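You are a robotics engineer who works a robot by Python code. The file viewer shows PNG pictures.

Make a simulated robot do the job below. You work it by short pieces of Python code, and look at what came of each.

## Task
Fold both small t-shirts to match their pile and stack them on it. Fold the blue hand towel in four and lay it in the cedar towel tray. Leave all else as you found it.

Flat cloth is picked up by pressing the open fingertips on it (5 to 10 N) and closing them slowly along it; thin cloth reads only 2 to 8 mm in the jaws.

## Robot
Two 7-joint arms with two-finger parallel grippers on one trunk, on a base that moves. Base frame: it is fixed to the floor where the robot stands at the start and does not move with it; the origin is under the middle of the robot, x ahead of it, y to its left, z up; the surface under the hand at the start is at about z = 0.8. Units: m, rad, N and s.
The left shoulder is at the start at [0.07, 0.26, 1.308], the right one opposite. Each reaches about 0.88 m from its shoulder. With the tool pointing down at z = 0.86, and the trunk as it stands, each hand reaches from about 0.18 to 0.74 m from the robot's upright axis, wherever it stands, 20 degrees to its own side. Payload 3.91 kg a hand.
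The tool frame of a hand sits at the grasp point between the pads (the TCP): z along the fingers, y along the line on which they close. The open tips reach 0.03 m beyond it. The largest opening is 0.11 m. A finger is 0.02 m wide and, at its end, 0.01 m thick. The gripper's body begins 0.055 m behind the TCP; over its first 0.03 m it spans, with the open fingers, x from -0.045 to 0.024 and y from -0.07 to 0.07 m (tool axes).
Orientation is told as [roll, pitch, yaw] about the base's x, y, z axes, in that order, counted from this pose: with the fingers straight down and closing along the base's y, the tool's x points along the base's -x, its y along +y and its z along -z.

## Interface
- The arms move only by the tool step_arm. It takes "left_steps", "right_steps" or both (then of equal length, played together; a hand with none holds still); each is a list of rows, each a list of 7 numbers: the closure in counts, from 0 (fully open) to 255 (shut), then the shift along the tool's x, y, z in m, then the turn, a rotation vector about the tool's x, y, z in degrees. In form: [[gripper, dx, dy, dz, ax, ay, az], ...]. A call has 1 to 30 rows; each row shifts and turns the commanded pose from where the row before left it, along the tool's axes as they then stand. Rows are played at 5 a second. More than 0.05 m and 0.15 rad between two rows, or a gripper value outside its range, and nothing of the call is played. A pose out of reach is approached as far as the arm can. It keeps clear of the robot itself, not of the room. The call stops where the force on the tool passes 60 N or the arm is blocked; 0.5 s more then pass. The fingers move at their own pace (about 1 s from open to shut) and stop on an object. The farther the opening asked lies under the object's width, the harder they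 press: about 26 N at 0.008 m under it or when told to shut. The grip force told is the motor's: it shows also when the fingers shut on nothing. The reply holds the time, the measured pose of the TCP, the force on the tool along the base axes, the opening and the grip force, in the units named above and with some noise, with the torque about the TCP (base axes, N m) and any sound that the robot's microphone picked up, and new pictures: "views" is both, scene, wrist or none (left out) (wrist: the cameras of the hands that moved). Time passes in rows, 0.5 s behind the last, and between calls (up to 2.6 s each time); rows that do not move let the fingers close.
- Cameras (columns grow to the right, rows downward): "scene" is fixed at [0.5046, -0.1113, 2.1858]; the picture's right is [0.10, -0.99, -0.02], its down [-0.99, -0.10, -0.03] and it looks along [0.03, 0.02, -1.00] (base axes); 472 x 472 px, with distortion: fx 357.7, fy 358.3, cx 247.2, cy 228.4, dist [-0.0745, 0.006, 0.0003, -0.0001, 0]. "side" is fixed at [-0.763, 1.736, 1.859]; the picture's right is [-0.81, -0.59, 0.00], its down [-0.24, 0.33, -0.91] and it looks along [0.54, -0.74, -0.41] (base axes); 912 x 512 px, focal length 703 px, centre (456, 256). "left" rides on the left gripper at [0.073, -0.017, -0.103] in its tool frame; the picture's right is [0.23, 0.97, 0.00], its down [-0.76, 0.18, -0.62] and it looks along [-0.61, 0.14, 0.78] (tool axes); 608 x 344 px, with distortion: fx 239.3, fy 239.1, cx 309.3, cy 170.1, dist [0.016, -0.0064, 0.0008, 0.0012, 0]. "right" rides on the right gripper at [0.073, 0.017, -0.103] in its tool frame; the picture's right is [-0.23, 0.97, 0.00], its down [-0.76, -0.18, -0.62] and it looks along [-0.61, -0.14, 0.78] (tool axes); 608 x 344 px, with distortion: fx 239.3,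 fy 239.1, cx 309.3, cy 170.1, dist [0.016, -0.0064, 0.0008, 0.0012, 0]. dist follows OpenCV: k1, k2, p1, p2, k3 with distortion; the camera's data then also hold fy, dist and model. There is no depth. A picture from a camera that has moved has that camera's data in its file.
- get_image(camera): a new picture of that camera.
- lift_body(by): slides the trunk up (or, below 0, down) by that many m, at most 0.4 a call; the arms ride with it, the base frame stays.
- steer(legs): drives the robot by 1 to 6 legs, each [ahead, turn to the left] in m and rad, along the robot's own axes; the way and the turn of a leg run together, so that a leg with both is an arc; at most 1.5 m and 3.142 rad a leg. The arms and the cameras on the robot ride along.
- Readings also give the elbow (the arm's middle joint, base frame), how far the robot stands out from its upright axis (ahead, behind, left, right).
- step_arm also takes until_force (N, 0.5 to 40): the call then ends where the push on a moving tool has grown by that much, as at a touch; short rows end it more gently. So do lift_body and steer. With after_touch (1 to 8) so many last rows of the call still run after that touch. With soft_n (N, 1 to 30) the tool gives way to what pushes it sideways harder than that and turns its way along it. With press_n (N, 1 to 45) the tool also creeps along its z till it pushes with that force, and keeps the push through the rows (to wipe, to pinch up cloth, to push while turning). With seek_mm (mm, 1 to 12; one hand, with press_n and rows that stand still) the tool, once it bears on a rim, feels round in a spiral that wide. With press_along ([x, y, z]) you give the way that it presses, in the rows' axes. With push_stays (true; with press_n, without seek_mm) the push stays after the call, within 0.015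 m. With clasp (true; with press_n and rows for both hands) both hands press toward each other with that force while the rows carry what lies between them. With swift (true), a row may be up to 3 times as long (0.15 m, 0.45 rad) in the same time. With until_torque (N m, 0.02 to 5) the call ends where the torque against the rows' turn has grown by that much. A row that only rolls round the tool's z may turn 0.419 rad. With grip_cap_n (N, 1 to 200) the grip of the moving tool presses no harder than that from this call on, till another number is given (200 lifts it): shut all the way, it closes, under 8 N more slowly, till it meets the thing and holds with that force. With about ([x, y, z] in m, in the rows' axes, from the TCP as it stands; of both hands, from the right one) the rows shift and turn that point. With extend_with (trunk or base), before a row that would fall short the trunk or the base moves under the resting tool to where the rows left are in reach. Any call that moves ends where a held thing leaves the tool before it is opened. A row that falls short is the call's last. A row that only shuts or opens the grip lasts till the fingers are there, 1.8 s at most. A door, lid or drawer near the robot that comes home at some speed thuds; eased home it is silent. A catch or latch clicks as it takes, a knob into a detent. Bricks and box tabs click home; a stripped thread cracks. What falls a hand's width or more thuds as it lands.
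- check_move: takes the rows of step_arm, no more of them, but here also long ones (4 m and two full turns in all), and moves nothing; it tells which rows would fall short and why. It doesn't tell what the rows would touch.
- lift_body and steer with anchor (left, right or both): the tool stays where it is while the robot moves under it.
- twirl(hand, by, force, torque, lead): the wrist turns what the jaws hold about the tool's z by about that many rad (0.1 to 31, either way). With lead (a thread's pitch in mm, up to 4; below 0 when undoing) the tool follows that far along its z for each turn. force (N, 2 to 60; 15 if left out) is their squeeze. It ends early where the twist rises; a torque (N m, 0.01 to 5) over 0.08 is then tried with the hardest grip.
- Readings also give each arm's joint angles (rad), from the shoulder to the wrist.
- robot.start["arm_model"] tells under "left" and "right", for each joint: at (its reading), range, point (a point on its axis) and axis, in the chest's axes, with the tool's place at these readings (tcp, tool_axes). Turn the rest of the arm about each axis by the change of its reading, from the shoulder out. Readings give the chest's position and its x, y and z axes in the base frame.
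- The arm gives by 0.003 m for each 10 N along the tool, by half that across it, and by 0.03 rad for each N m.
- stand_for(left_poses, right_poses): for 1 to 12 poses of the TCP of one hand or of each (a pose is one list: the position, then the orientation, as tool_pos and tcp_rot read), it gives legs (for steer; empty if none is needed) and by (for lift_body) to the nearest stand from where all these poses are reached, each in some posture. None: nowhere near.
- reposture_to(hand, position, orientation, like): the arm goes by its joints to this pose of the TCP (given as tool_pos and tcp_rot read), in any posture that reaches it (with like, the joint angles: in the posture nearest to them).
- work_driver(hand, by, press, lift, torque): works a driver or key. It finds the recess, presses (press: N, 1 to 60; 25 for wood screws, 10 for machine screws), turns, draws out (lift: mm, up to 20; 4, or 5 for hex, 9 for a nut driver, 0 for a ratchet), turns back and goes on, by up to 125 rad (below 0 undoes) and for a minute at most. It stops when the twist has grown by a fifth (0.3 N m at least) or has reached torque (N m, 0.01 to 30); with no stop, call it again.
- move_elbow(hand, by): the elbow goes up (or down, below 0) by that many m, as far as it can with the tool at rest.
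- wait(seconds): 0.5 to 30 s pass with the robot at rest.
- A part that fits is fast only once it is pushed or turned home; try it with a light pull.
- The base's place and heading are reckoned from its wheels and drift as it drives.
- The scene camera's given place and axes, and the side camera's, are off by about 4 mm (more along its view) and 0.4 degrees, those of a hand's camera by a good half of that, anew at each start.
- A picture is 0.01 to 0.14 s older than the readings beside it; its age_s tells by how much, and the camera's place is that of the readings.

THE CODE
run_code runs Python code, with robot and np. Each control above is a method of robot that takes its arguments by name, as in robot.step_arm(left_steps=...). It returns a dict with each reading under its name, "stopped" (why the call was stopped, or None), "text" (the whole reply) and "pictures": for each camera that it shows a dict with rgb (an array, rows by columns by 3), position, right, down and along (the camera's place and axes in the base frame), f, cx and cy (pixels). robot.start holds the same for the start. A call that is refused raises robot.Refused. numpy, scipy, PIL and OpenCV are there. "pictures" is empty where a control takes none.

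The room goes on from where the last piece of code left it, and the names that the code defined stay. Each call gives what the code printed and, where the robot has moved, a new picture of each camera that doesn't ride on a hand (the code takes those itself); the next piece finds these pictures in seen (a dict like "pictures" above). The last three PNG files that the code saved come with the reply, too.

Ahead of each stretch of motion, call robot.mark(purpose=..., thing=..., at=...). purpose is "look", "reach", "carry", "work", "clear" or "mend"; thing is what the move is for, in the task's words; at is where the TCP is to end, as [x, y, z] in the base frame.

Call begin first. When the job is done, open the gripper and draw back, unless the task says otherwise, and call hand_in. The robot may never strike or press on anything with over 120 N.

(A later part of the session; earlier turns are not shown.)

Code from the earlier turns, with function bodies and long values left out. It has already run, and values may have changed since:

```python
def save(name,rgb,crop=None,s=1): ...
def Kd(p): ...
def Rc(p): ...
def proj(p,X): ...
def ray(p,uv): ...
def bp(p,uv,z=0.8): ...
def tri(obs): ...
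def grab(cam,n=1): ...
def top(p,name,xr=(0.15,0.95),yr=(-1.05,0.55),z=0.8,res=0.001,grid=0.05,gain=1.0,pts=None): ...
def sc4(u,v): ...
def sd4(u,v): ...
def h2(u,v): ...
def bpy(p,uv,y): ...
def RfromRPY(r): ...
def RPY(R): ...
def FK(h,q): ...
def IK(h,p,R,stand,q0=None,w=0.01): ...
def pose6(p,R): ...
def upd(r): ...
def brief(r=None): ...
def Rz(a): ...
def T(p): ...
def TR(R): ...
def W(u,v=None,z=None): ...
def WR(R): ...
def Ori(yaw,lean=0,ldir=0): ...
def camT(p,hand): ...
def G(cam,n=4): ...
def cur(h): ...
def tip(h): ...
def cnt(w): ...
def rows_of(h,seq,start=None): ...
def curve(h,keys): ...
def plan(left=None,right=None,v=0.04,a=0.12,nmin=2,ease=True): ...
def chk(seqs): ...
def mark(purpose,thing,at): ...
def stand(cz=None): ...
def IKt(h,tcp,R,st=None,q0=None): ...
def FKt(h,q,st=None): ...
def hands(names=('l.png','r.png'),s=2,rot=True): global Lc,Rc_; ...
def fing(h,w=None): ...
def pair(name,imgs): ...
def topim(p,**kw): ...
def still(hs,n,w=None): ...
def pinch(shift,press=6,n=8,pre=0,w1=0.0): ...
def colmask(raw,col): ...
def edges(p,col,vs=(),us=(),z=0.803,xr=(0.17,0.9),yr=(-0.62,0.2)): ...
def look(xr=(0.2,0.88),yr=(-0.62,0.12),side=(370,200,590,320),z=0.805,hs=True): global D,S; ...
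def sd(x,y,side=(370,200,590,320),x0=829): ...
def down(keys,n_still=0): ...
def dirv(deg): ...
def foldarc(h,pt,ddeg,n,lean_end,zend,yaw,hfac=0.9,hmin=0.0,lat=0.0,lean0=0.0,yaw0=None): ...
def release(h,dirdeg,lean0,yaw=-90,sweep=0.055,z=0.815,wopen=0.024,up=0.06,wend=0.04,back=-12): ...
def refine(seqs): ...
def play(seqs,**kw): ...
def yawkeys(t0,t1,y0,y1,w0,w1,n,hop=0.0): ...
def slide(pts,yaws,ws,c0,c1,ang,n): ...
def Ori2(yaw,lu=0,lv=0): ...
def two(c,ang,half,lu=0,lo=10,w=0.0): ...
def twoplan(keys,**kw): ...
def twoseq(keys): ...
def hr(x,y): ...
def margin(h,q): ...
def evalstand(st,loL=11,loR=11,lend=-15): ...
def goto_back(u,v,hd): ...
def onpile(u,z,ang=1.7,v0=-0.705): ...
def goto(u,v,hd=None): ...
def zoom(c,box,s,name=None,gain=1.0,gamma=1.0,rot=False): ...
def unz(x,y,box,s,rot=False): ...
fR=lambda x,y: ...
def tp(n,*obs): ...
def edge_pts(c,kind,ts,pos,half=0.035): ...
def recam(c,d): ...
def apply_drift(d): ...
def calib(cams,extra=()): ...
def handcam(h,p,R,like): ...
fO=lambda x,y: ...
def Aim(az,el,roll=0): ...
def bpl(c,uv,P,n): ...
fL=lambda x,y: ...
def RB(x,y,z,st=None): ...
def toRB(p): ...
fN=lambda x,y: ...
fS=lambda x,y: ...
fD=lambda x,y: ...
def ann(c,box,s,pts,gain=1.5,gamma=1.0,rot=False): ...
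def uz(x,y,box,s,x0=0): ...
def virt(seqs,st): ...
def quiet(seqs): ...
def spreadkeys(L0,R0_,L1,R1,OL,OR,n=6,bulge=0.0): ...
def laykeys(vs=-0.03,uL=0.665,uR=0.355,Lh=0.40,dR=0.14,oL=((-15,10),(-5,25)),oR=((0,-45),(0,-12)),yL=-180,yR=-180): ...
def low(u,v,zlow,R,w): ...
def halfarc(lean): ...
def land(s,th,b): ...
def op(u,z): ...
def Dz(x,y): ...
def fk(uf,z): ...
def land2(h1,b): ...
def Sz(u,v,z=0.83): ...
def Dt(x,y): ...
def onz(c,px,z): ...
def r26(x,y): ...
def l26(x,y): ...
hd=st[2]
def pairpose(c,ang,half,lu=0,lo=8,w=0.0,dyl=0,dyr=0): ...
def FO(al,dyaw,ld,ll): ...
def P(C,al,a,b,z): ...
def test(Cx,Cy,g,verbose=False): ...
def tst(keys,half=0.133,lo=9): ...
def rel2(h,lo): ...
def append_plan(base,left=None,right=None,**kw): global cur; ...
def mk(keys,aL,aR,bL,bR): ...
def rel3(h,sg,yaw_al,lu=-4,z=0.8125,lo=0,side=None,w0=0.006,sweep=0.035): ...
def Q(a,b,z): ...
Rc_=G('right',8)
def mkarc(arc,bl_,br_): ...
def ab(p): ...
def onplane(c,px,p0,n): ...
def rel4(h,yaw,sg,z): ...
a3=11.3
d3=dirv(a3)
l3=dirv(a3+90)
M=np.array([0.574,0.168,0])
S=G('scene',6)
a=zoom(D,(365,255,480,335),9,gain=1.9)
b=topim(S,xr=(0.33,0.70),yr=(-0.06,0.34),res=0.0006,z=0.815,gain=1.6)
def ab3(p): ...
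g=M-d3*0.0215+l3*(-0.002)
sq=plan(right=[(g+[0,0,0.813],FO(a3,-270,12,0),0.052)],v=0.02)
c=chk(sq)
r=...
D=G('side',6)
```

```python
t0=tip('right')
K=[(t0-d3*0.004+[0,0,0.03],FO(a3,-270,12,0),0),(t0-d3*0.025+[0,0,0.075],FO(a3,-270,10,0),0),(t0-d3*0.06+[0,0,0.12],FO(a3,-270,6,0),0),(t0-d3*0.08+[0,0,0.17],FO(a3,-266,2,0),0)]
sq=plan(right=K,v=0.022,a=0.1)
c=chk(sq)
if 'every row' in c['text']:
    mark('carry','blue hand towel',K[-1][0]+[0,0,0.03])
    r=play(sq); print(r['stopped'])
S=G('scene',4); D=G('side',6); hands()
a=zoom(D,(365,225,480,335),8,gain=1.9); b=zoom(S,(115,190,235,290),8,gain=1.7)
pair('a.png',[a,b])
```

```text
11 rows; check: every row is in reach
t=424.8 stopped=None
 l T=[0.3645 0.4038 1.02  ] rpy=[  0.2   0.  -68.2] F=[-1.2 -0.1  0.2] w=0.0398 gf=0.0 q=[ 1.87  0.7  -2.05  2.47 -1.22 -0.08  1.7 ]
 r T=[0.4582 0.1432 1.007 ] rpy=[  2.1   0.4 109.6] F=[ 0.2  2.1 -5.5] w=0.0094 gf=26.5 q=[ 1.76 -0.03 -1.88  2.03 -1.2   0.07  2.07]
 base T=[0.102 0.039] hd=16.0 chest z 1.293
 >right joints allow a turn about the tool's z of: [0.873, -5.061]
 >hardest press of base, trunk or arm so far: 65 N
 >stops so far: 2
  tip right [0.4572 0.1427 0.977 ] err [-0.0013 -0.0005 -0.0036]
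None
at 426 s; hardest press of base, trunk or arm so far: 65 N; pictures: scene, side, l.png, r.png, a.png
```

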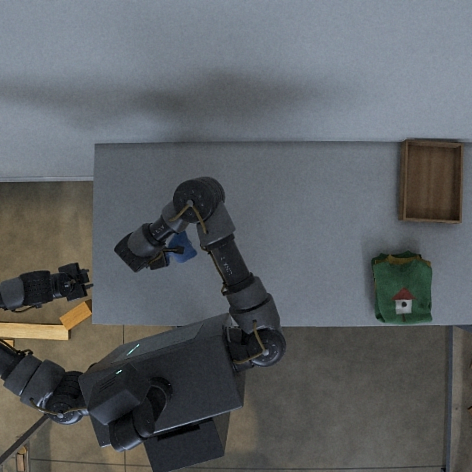

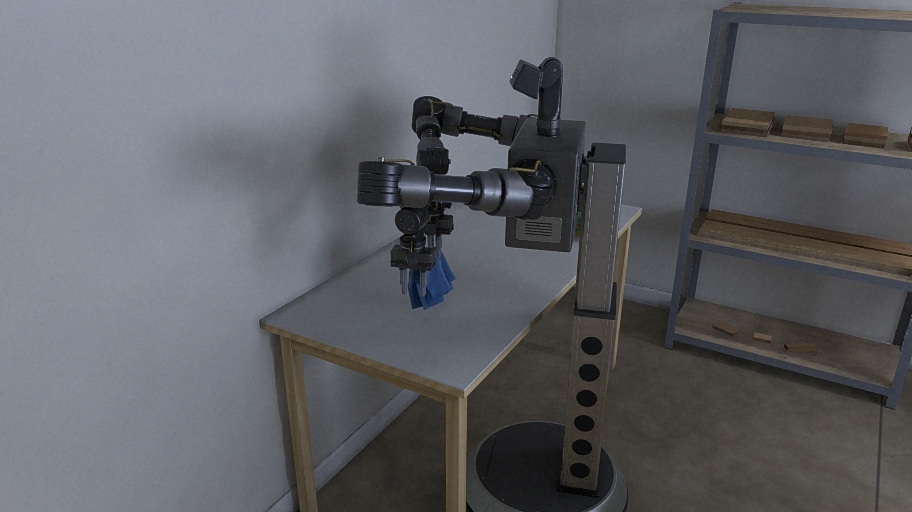

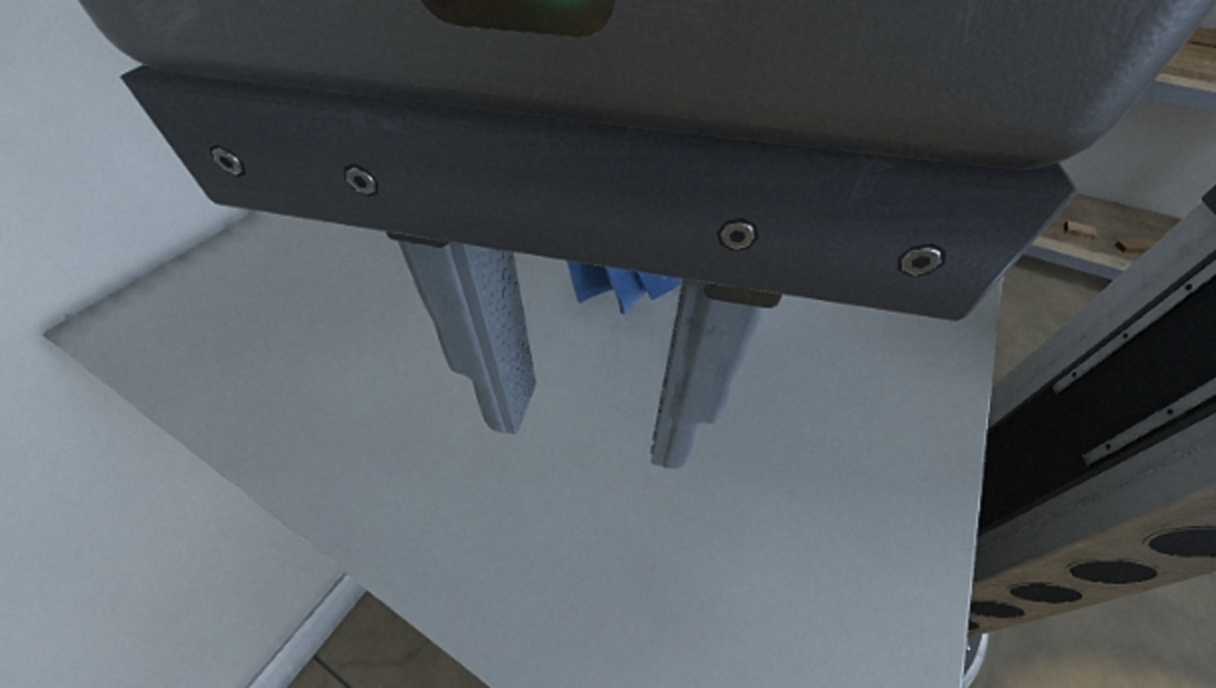

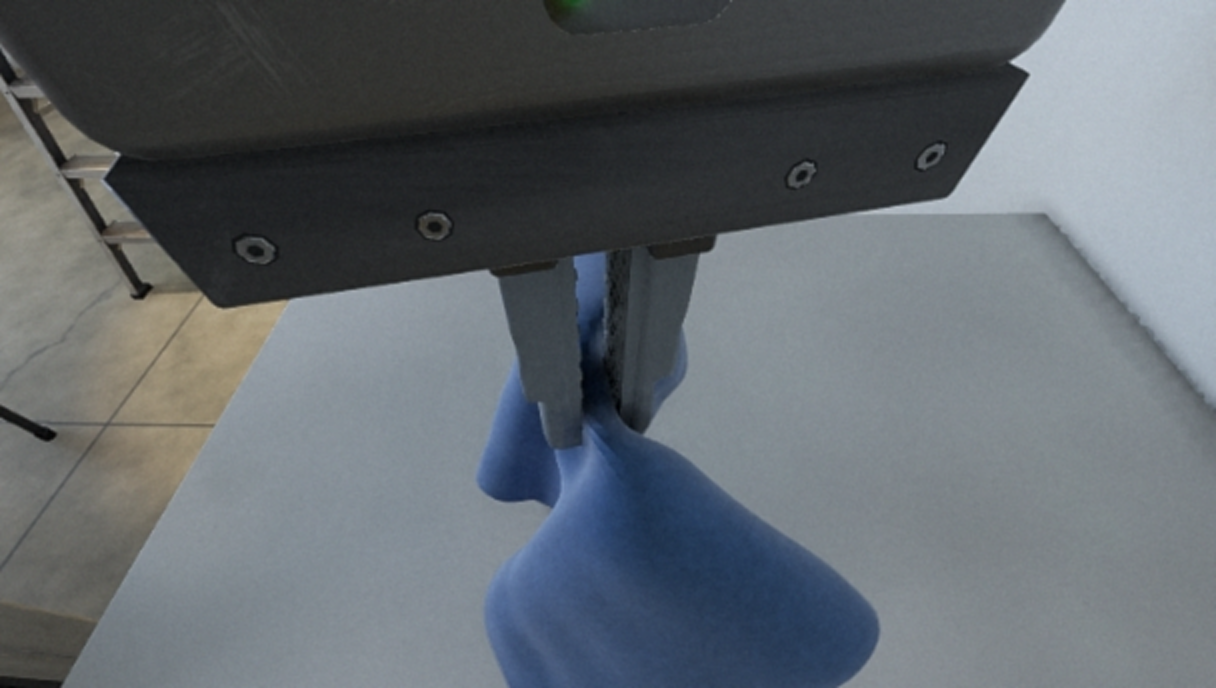

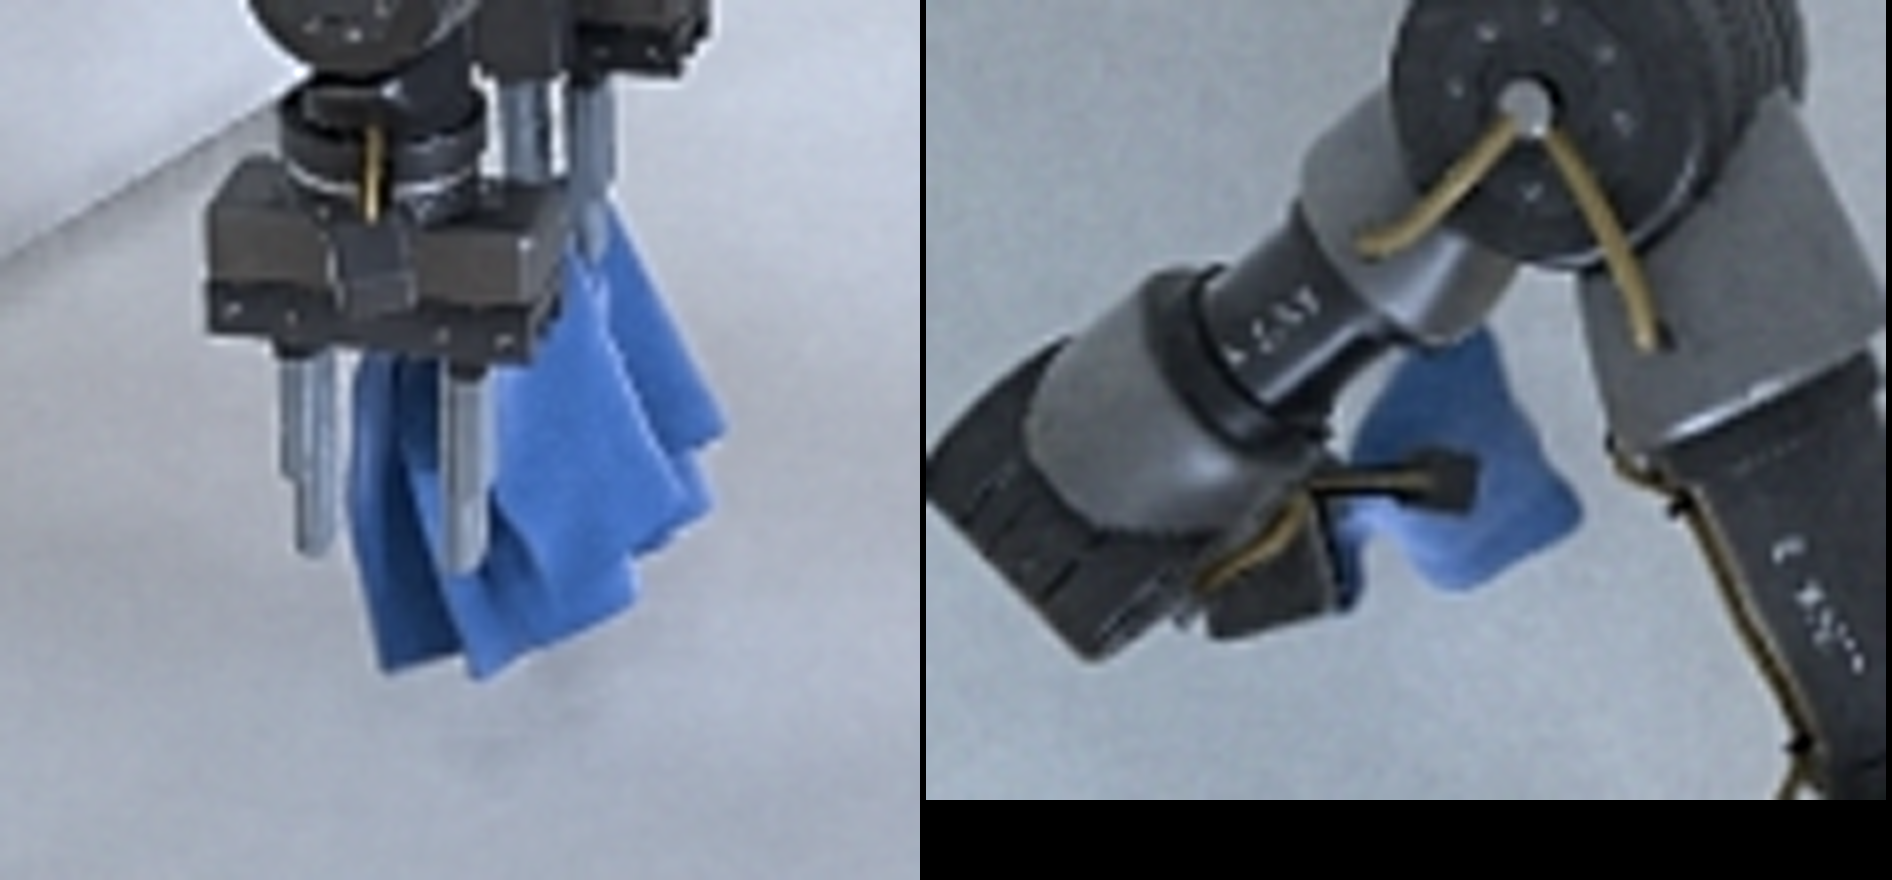

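```python
pc=RB(0.53,-0.13,1.11)
sq=plan(right=[(tip('right')+[0.04,-0.02,0.06],FO(hd,-245,0,0),0),(pc,FO(hd,-182.5,0,0),0)],v=0.03,a=0.11)
c=chk(sq)
if 'every row' in c['text']:
    mark('carry','blue hand towel',pc+[0,0,0.03])
    r=play(sq); print(r['stopped'])
S=G('scene',4); D=G('side',6); hands()
a=zoom(D,(350,170,470,290),8,gain=1.9); b=zoom(S,(115,150,235,260),8,gain=1.7)
pair('a.png',[a,b])
```

```text
16 rows; check: every row is in reach
t=430.4 stopped=None
 l T=[0.365  0.4036 1.0198] rpy=[  0.2   0.  -68.2] F=[-0.8  0.1  0.3] w=0.0398 gf=0.2 q=[ 1.87  0.7  -2.06  2.47 -1.22 -0.08  1.69]
 r T=[0.6471 0.0716 1.1393] rpy=[  -0.4    0.3 -160.9] F=[ 0.2  2.5 -8. ] w=0.0092 gf=25.6 q=[ 2.09  0.27 -2.03  1.73 -1.18  0.44 -0.09]
 base T=[0.102 0.039] hd=16.0 chest z 1.294
 >right joints allow a turn about the tool's z of: [3.142, -2.967]
 >hardest press of base, trunk or arm so far: 65 N
 >stops so far: 2
  tip right [0.6472 0.0719 1.1093] err [ 0.0002 -0.0006 -0.0007]
None
at 431 s; hardest press of base, trunk or arm so far: 65 N; pictures: scene, side, l.png, r.png, a.png
```

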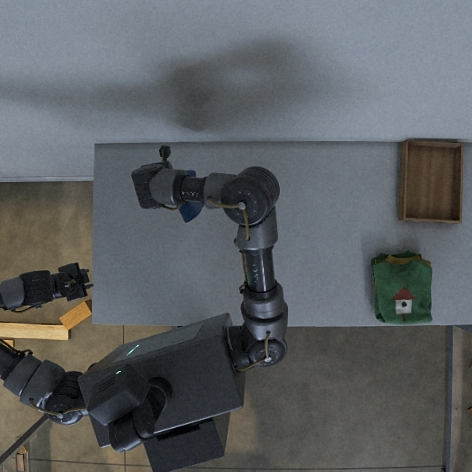

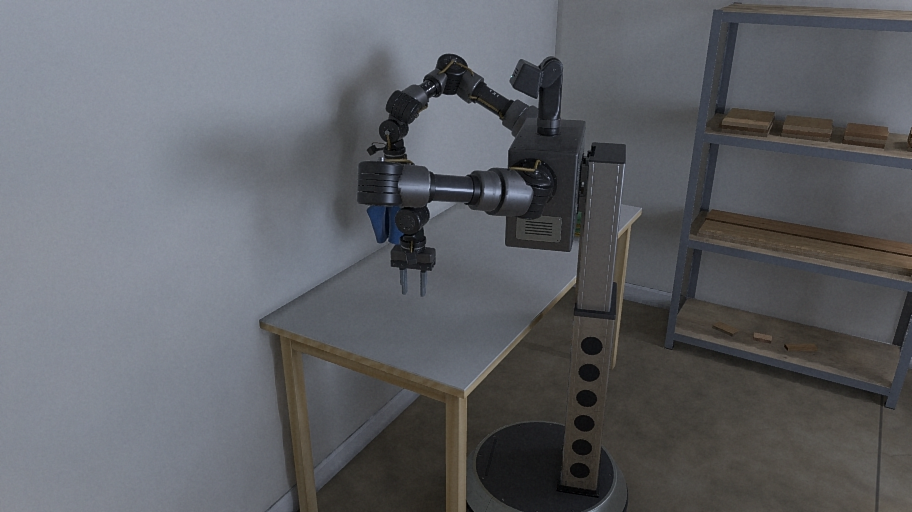

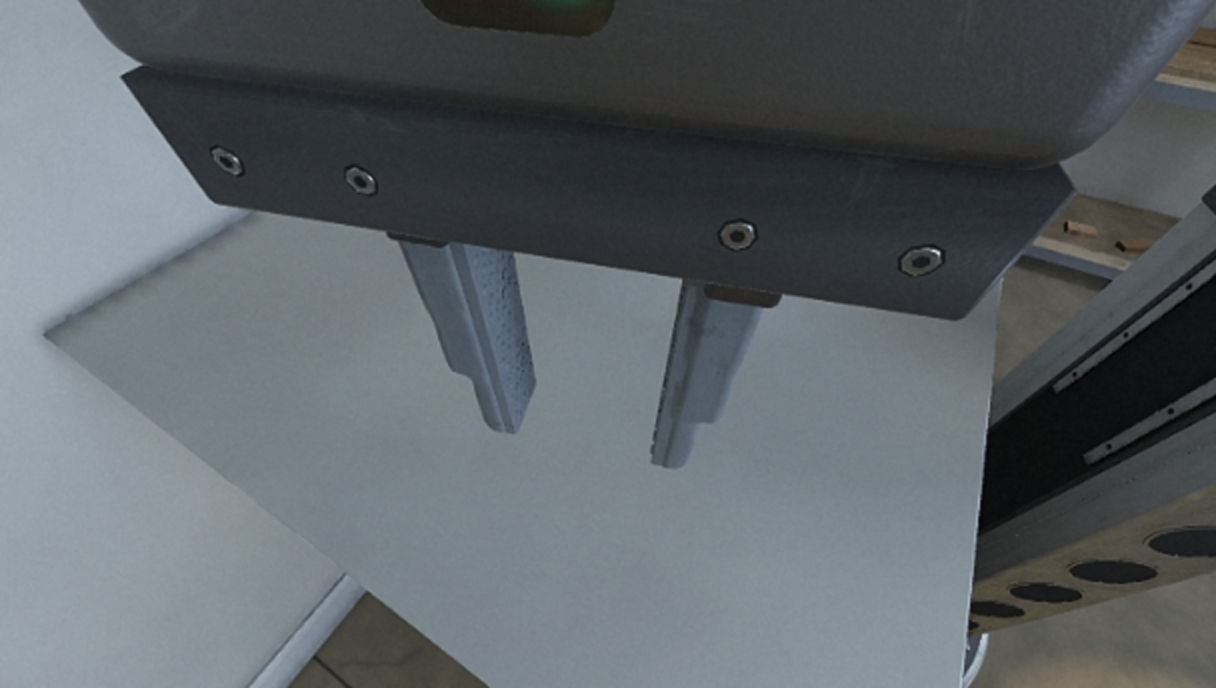

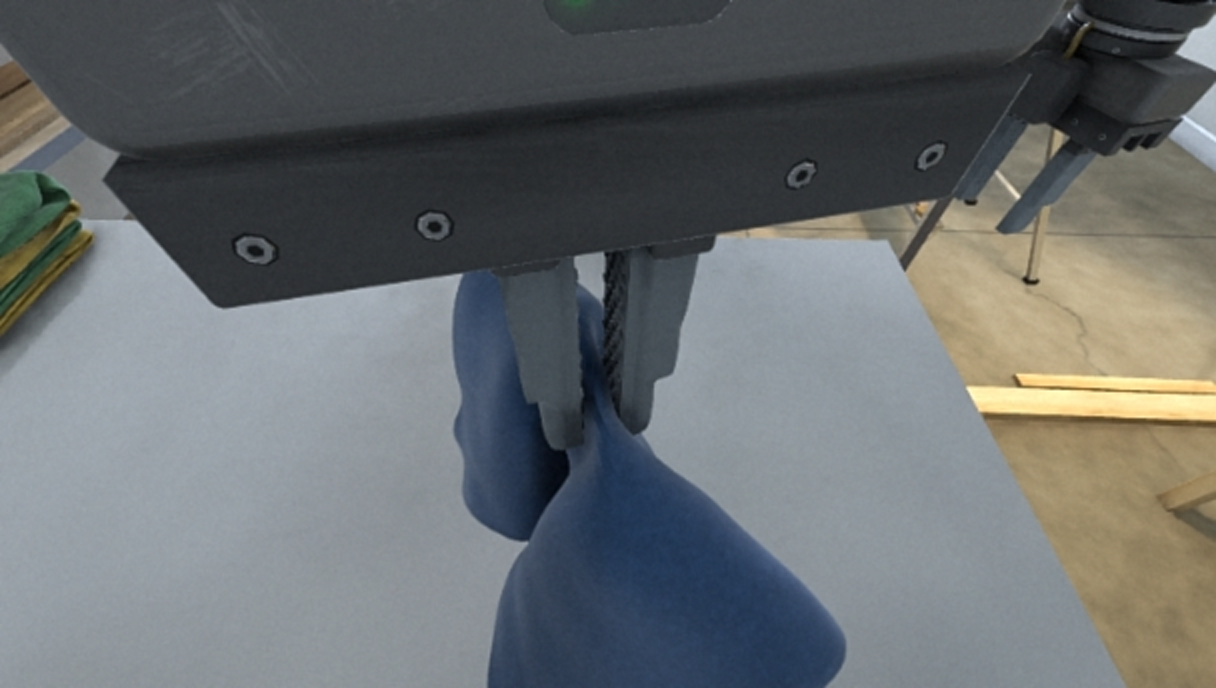

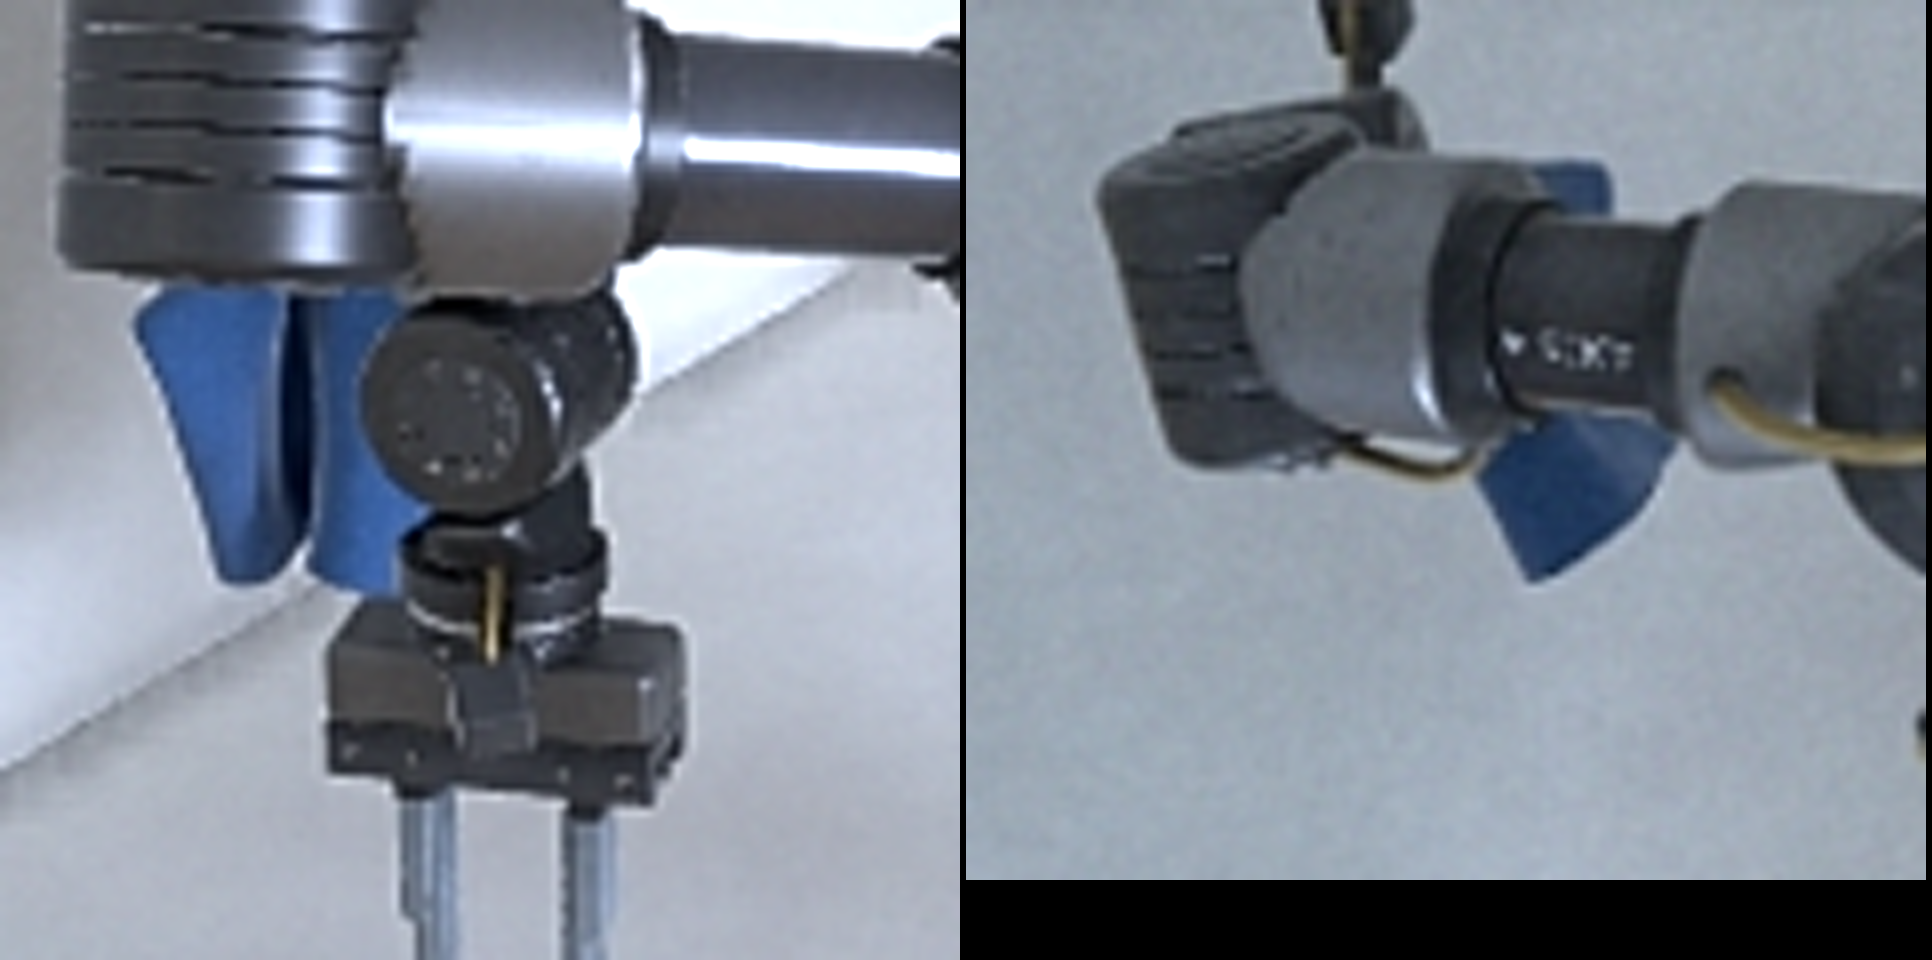

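```python
def trayseq(un,uf,LL,LR,ta=-2.5):
    L=[];R=[]
    e=dirv(ta)
    for v,z,f in((-0.66,0.96,0.6),(-0.76,0.905,0.8),(-0.87,0.845,1),(-0.90,0.84,1),(-0.89,0.93,0.9)):
        c=np.array([0.72,v,z])
        L.append((c+e*(uf-0.72),Ori2(-180+ta,LL[0]*f,LL[1]*f),0)); R.append((c+e*(un-0.72),Ori2(-360+ta,LR[0],LR[1]*f),0))
    return {'left':L,'right':R}
pre=[two(RB(0.50,0,1.08),hd,0.083,0,11)]
res=[]
for stv in((0.15,-0.62,-22),(0.14,-0.66,-28),(0.16,-0.66,-18),(0.13,-0.62,-35),(0.15,-0.70,-25)):
    for LL,LR in(((-8,15),(-12,-15)),((-8,22),(-15,-20)),((-5,8),(-18,-12))):
        s=virt(trayseq(0.62,0.78,LL,LR),stv)
        mid=two(RB(0.52,0.05,1.02),hd-35,0.082,0,11)
        s={'left':[pre[0][0],mid[0]]+s['left'],'right':[pre[0][1],mid[1]]+s['right']}
        t=quiet(s); print(stv,LL,LR,t[:330].replace('\n',' | ').replace('another posture of the arm reaches the last pose; with extend_with the robot looks for a place from which the rows are in reach',''))
```

```text
(0.15, -0.62, -22) (-8, 15) (-12, -15) every row is in reach
(0.15, -0.62, -22) (-8, 22) (-15, -20) every row is in reach
(0.15, -0.62, -22) (-5, 8) (-18, -12) left hand would fall short: row 6, 7 (row 6: joint 2, 3 at its end (1 is at the shoulder); short by 0.027 m and 0.0 rad; )
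(0.14, -0.66, -28) (-8, 15) (-12, -15) right hand would fall short: row 3 (row 3: joint 2 at its end (1 is at the shoulder); short by 0.005 m and 0.017 rad; )
(0.14, -0.66, -28) (-8, 22) (-15, -20) every row is in reach
(0.14, -0.66, -28) (-5, 8) (-18, -12) every row is in reach
(0.16, -0.66, -18) (-8, 15) (-12, -15) every row is in reach
(0.16, -0.66, -18) (-8, 22) (-15, -20) every row is in reach
(0.16, -0.66, -18) (-5, 8) (-18, -12) left hand would fall short: row 6 (row 6: joint 2, 3 at its end (1 is at the shoulder); short by 0.005 m and 0.0 rad; ) | right hand would fall short: row 3, 4 (row 3: joint 5, 7 at its end (1 is at the sh
(0.13, -0.62, -35) (-8, 15) (-12, -15) right hand would fall short: row 3 (row 3: joint 2 at its end (1 is at the shoulder); short by 0.026 m and 0.035 rad; )
(0.13, -0.62, -35) (-8, 22) (-15, -20) right hand would fall short: row 3 (row 3: joint 2 at its end (1 is at the shoulder); short by 0.003 m and 0.0 rad; )
(0.13, -0.62, -35) (-5, 8) (-18, -12) right hand would fall short: row 3 (row 3: joint 2 at its end (1 is at the shoulder); short by 0.018 m and 0.035 rad; )
(0.15, -0.7, -25) (-8, 15) (-12, -15) right hand would fall short: row 3 (row 3: joint 2 at its end (1 is at the shoulder); short by 0.02 m and 0.035 rad; )
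(0.15, -0.7, -25) (-8, 22) (-15, -20) every row is in reach
(0.15, -0.7, -25) (-5, 8) (-18, -12) right hand would fall short: row 3 (row 3: joint 2, 5 at its end (1 is at the shoulder); short by 0.019 m and 0.035 rad; )
at 431 s; hardest press of base, trunk or arm so far: 65 N; pictures: scene, side
```

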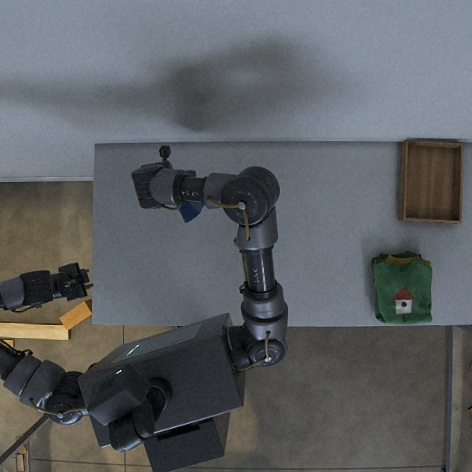

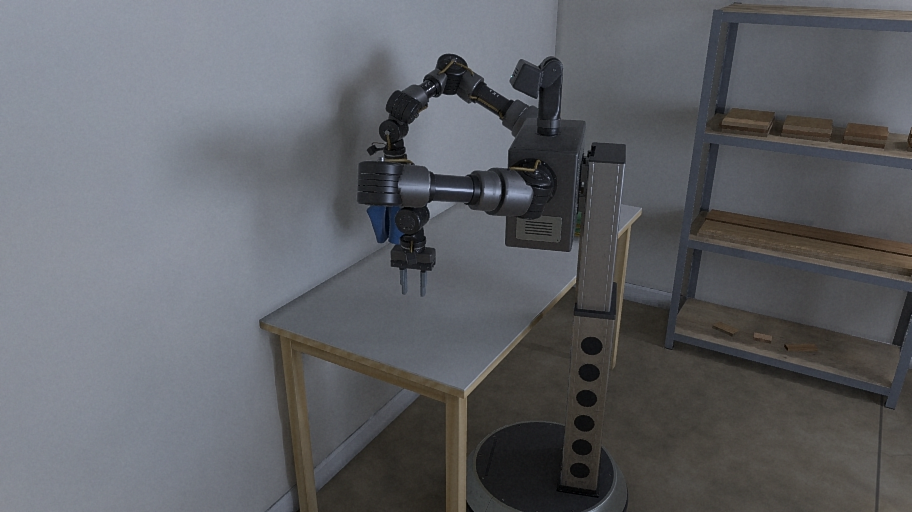

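```python
yy=-0.03
K=[(RB(0.43,-0.08,1.05),FO(hd,-228,0,0),0),(RB(0.365,yy,0.985),FO(hd,-268,3,0),0),(RB(0.385,yy,0.95),FO(hd,-270,8,0),0),(RB(0.44,yy,0.915),FO(hd,-270,14,0),0),(RB(0.495,yy,0.882),FO(hd,-270,19,0),0),(RB(0.52,yy,0.85),FO(hd,-270,21,0),0),(RB(0.528,yy,0.826),FO(hd,-270,22,0),0)]
sq=plan(right=K,v=0.026,a=0.13)
c=chk(sq)
if 'every row' in c['text']:
    mark('mend','blue hand towel',K[-1][0]+[0,0,0.03])
    r=play(sq); print(r['stopped'])
    S=G('scene',4); D=G('side',6); hands()
    a=zoom(D,(345,245,460,335),9,gain=1.9); b=topim(S,xr=(0.38,0.75),yr=(-0.04,0.36),res=0.0006,z=0.815,gain=1.6)
    pair('a.png',[a,b])
```

```text
23 rows; check: every row is in reach
t=436.5 stopped=None
 l T=[0.3648 0.4038 1.0199] rpy=[  0.3   0.  -68.2] F=[-0.8  0.   0.3] w=0.0398 gf=0.0 q=[ 1.87  0.7  -2.05  2.47 -1.22 -0.08  1.7 ]
 r T=[0.625  0.1711 0.8544] rpy=[ 22.    0.3 111.8] F=[ 0.6  2.2 -3.9] w=0.0090 gf=24.9 q=[ 1.41 -0.31 -2.51  0.62 -1.04  0.91  1.08]
 base T=[0.102 0.039] hd=16.0 chest z 1.293
 >right joints allow a turn about the tool's z of: [2.094, -4.189]
 >hardest press of base, trunk or arm so far: 65 N
 >stops so far: 2
  tip right [0.6144 0.1676 0.8266] err [-0.0009  0.0003  0.0006]
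None
at 436 s; hardest press of base, trunk or arm so far: 65 N; pictures: scene, side, l.png, r.png, a.png
```

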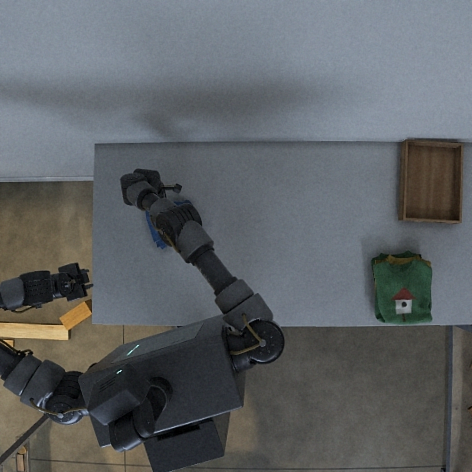

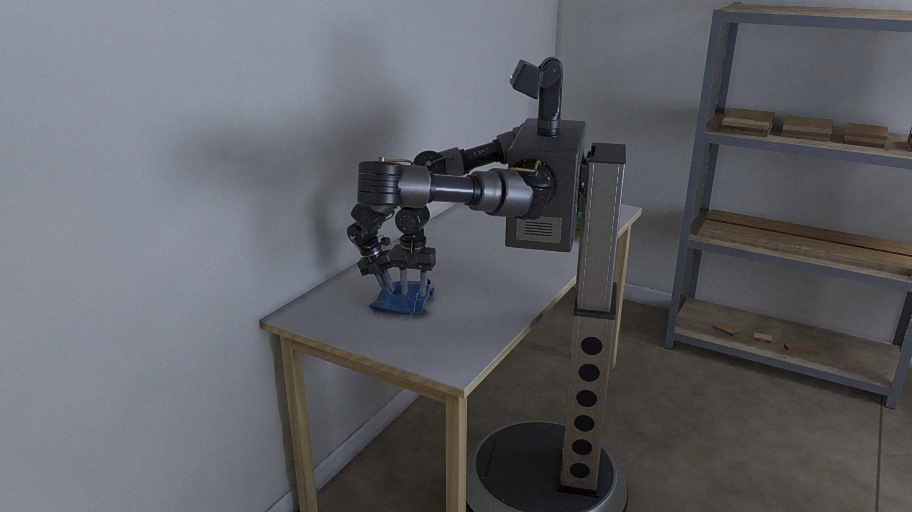

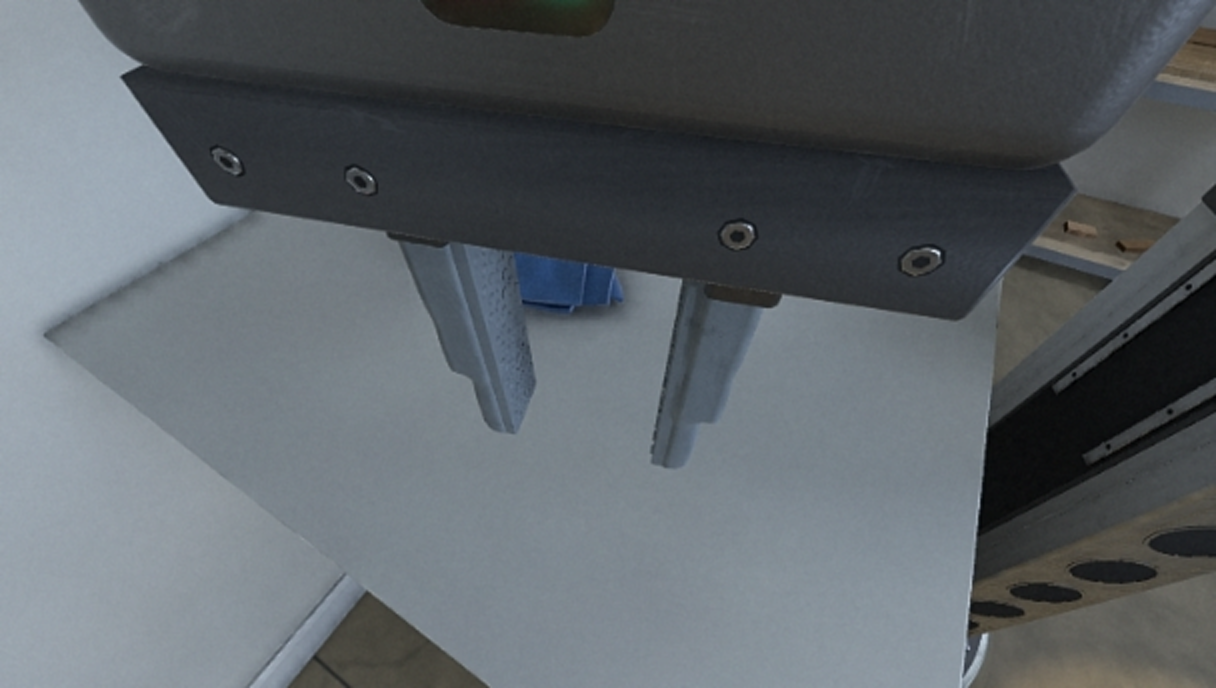

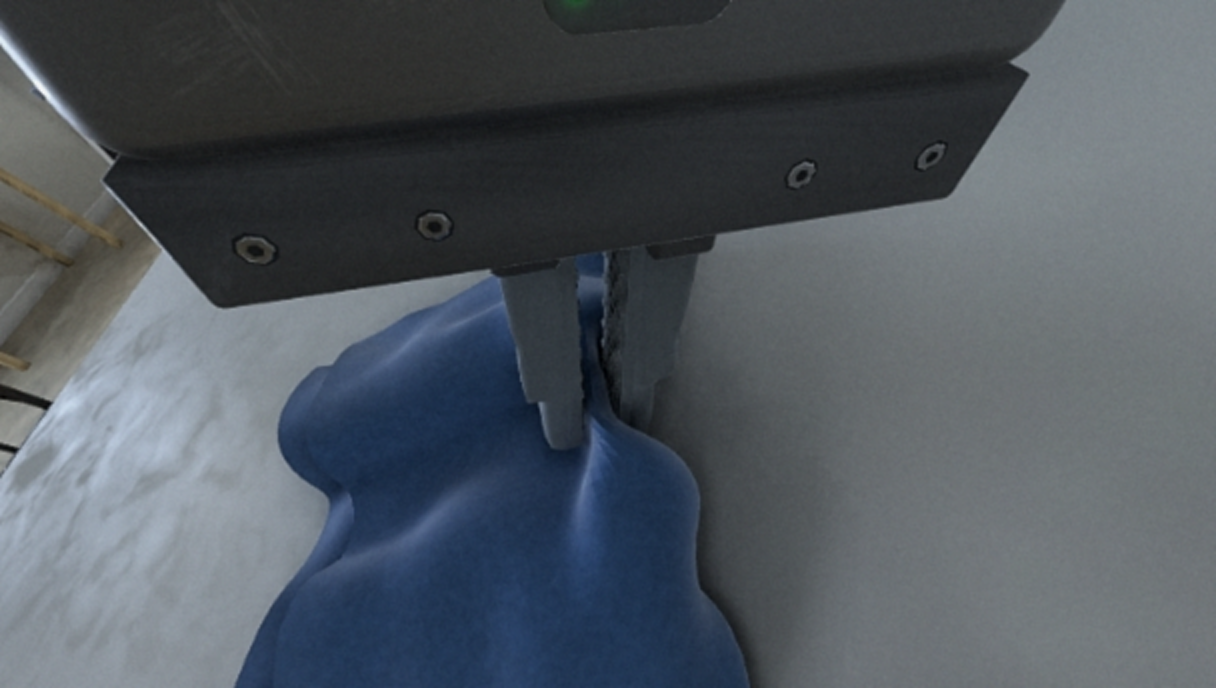

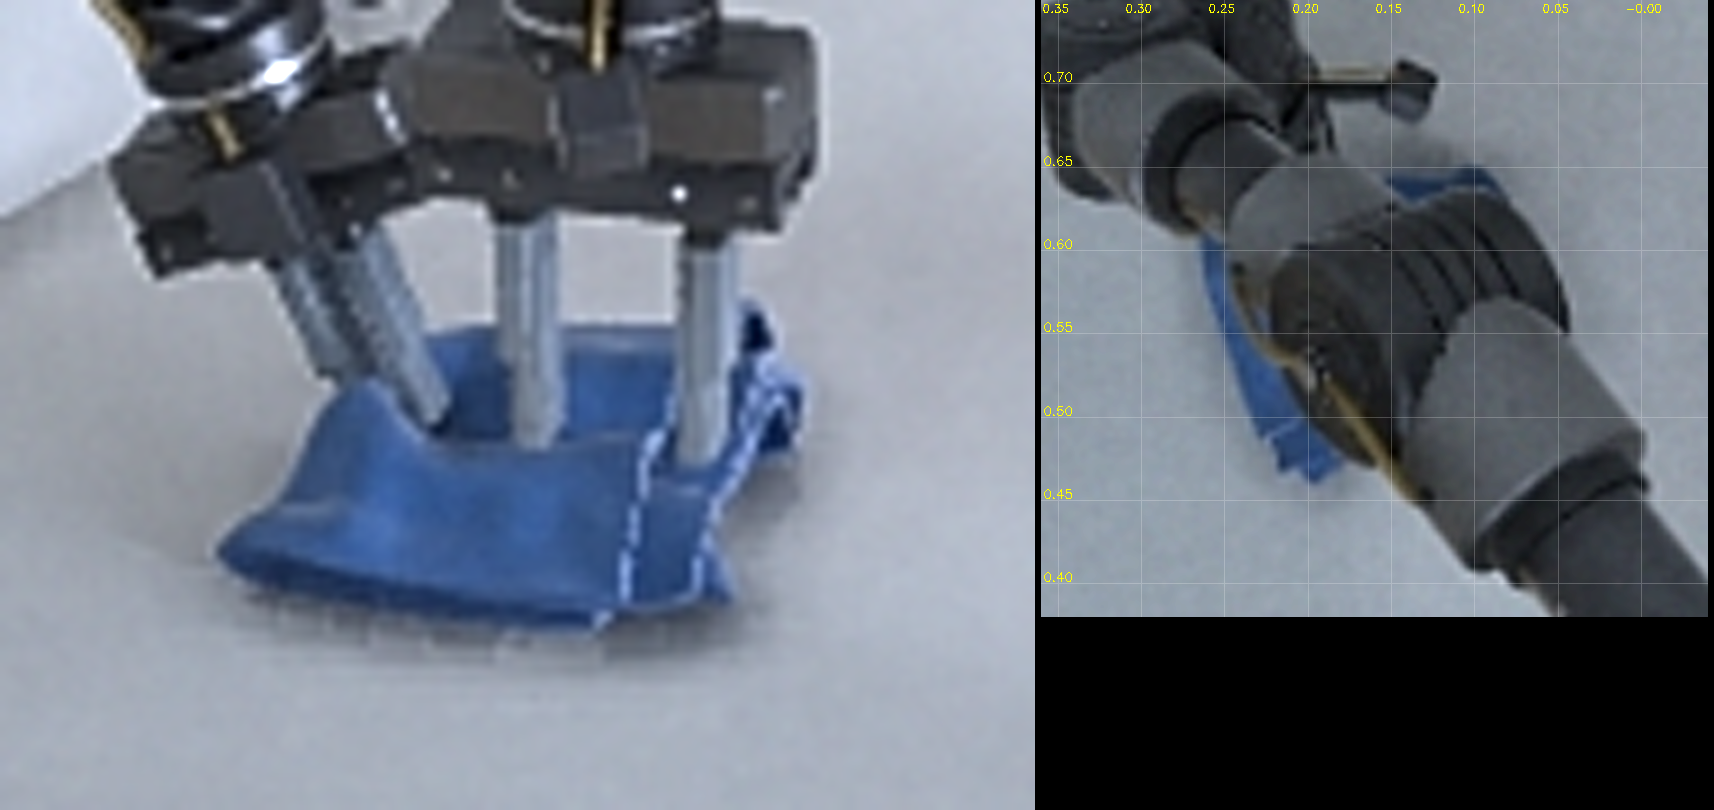

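```python
t0=tip('right'); dh=dirv(hd); lh=dirv(hd+90)
sR=[(t0+dh*0.004,FO(hd,-270,19,0),0.02),(t0+dh*0.010,FO(hd,-270,15,0),0.034),(t0+dh*0.014+[0,0,0.006],FO(hd,-270,11,0),0.044),(t0+dh*0.014+[0,0,0.028],FO(hd,-270,9,0),0.048)]
tl=tip('left'); RL=cur('left')[1]
sL=[(tl,RL,0.04)]*4
hL=np.array([0.592,0.255,0.885]); hR=np.array([0.628,0.085,0.885])
sq=append_plan({'left':sL,'right':sR},left=[(np.array([0.49,0.35,0.93]),FO(hd,-92,4,8),0.046),(hL,FO(hd-4,-90,8,11),0.05)],
   right=[(t0+dh*0.014-lh*0.04+[0,0,0.056],FO(hd,-270,8,-7),0.05),(hR,FO(hd-4,-270,8,-11),0.05)],v=0.035,a=0.12)
c=chk(sq)
if 'every row' in c['text']:
    mark('mend','blue hand towel',(hL+hR)/2+[0,0,0.03])
    r=play(sq); print(r['stopped'])
    S=G('scene',6); D=G('side',6); hands()
    a=zoom(D,(345,245,460,335),9,gain=1.9); b=topim(S,xr=(0.38,0.75),yr=(-0.04,0.36),res=0.0006,z=0.815,gain=1.6)
    pair('a.png',[a,b])
```

```text
14 rows; check: every row is in reach
t=439.7 stopped=None
 l T=[0.5947 0.2609 0.9134] rpy=[ -8.  -10.8 -71.4] F=[-1.4  0.3  0.2] w=0.0506 gf=0.0 q=[ 1.54  0.14 -2.    1.34 -1.03  0.27  1.16]
 r T=[0.6336 0.0798 0.9135] rpy=[  8.  -11.1 107.1] F=[ 0.6  1.7 -5.2] w=0.0508 gf=0.1 q=[ 1.56  0.33 -2.02  1.54 -0.97  0.19  1.3 ]
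 base T=[0.102 0.039] hd=16.0 chest z 1.294
 >left joints allow a turn about the tool's z of: [4.538, -2.094]
 >right joints allow a turn about the tool's z of: [1.92, -4.538]
 >hardest press of base, trunk or arm so far: 65 N
 >stops so far: 2
  tip left [0.592  0.2545 0.8842] err [ 0.     -0.0005 -0.0008]
  tip right [0.6282 0.0845 0.8844] err [ 0.0002 -0.0005 -0.0006]
None
at 440 s; hardest press of base, trunk or arm so far: 65 N; pictures: scene, side, l.png, r.png, a.png
```

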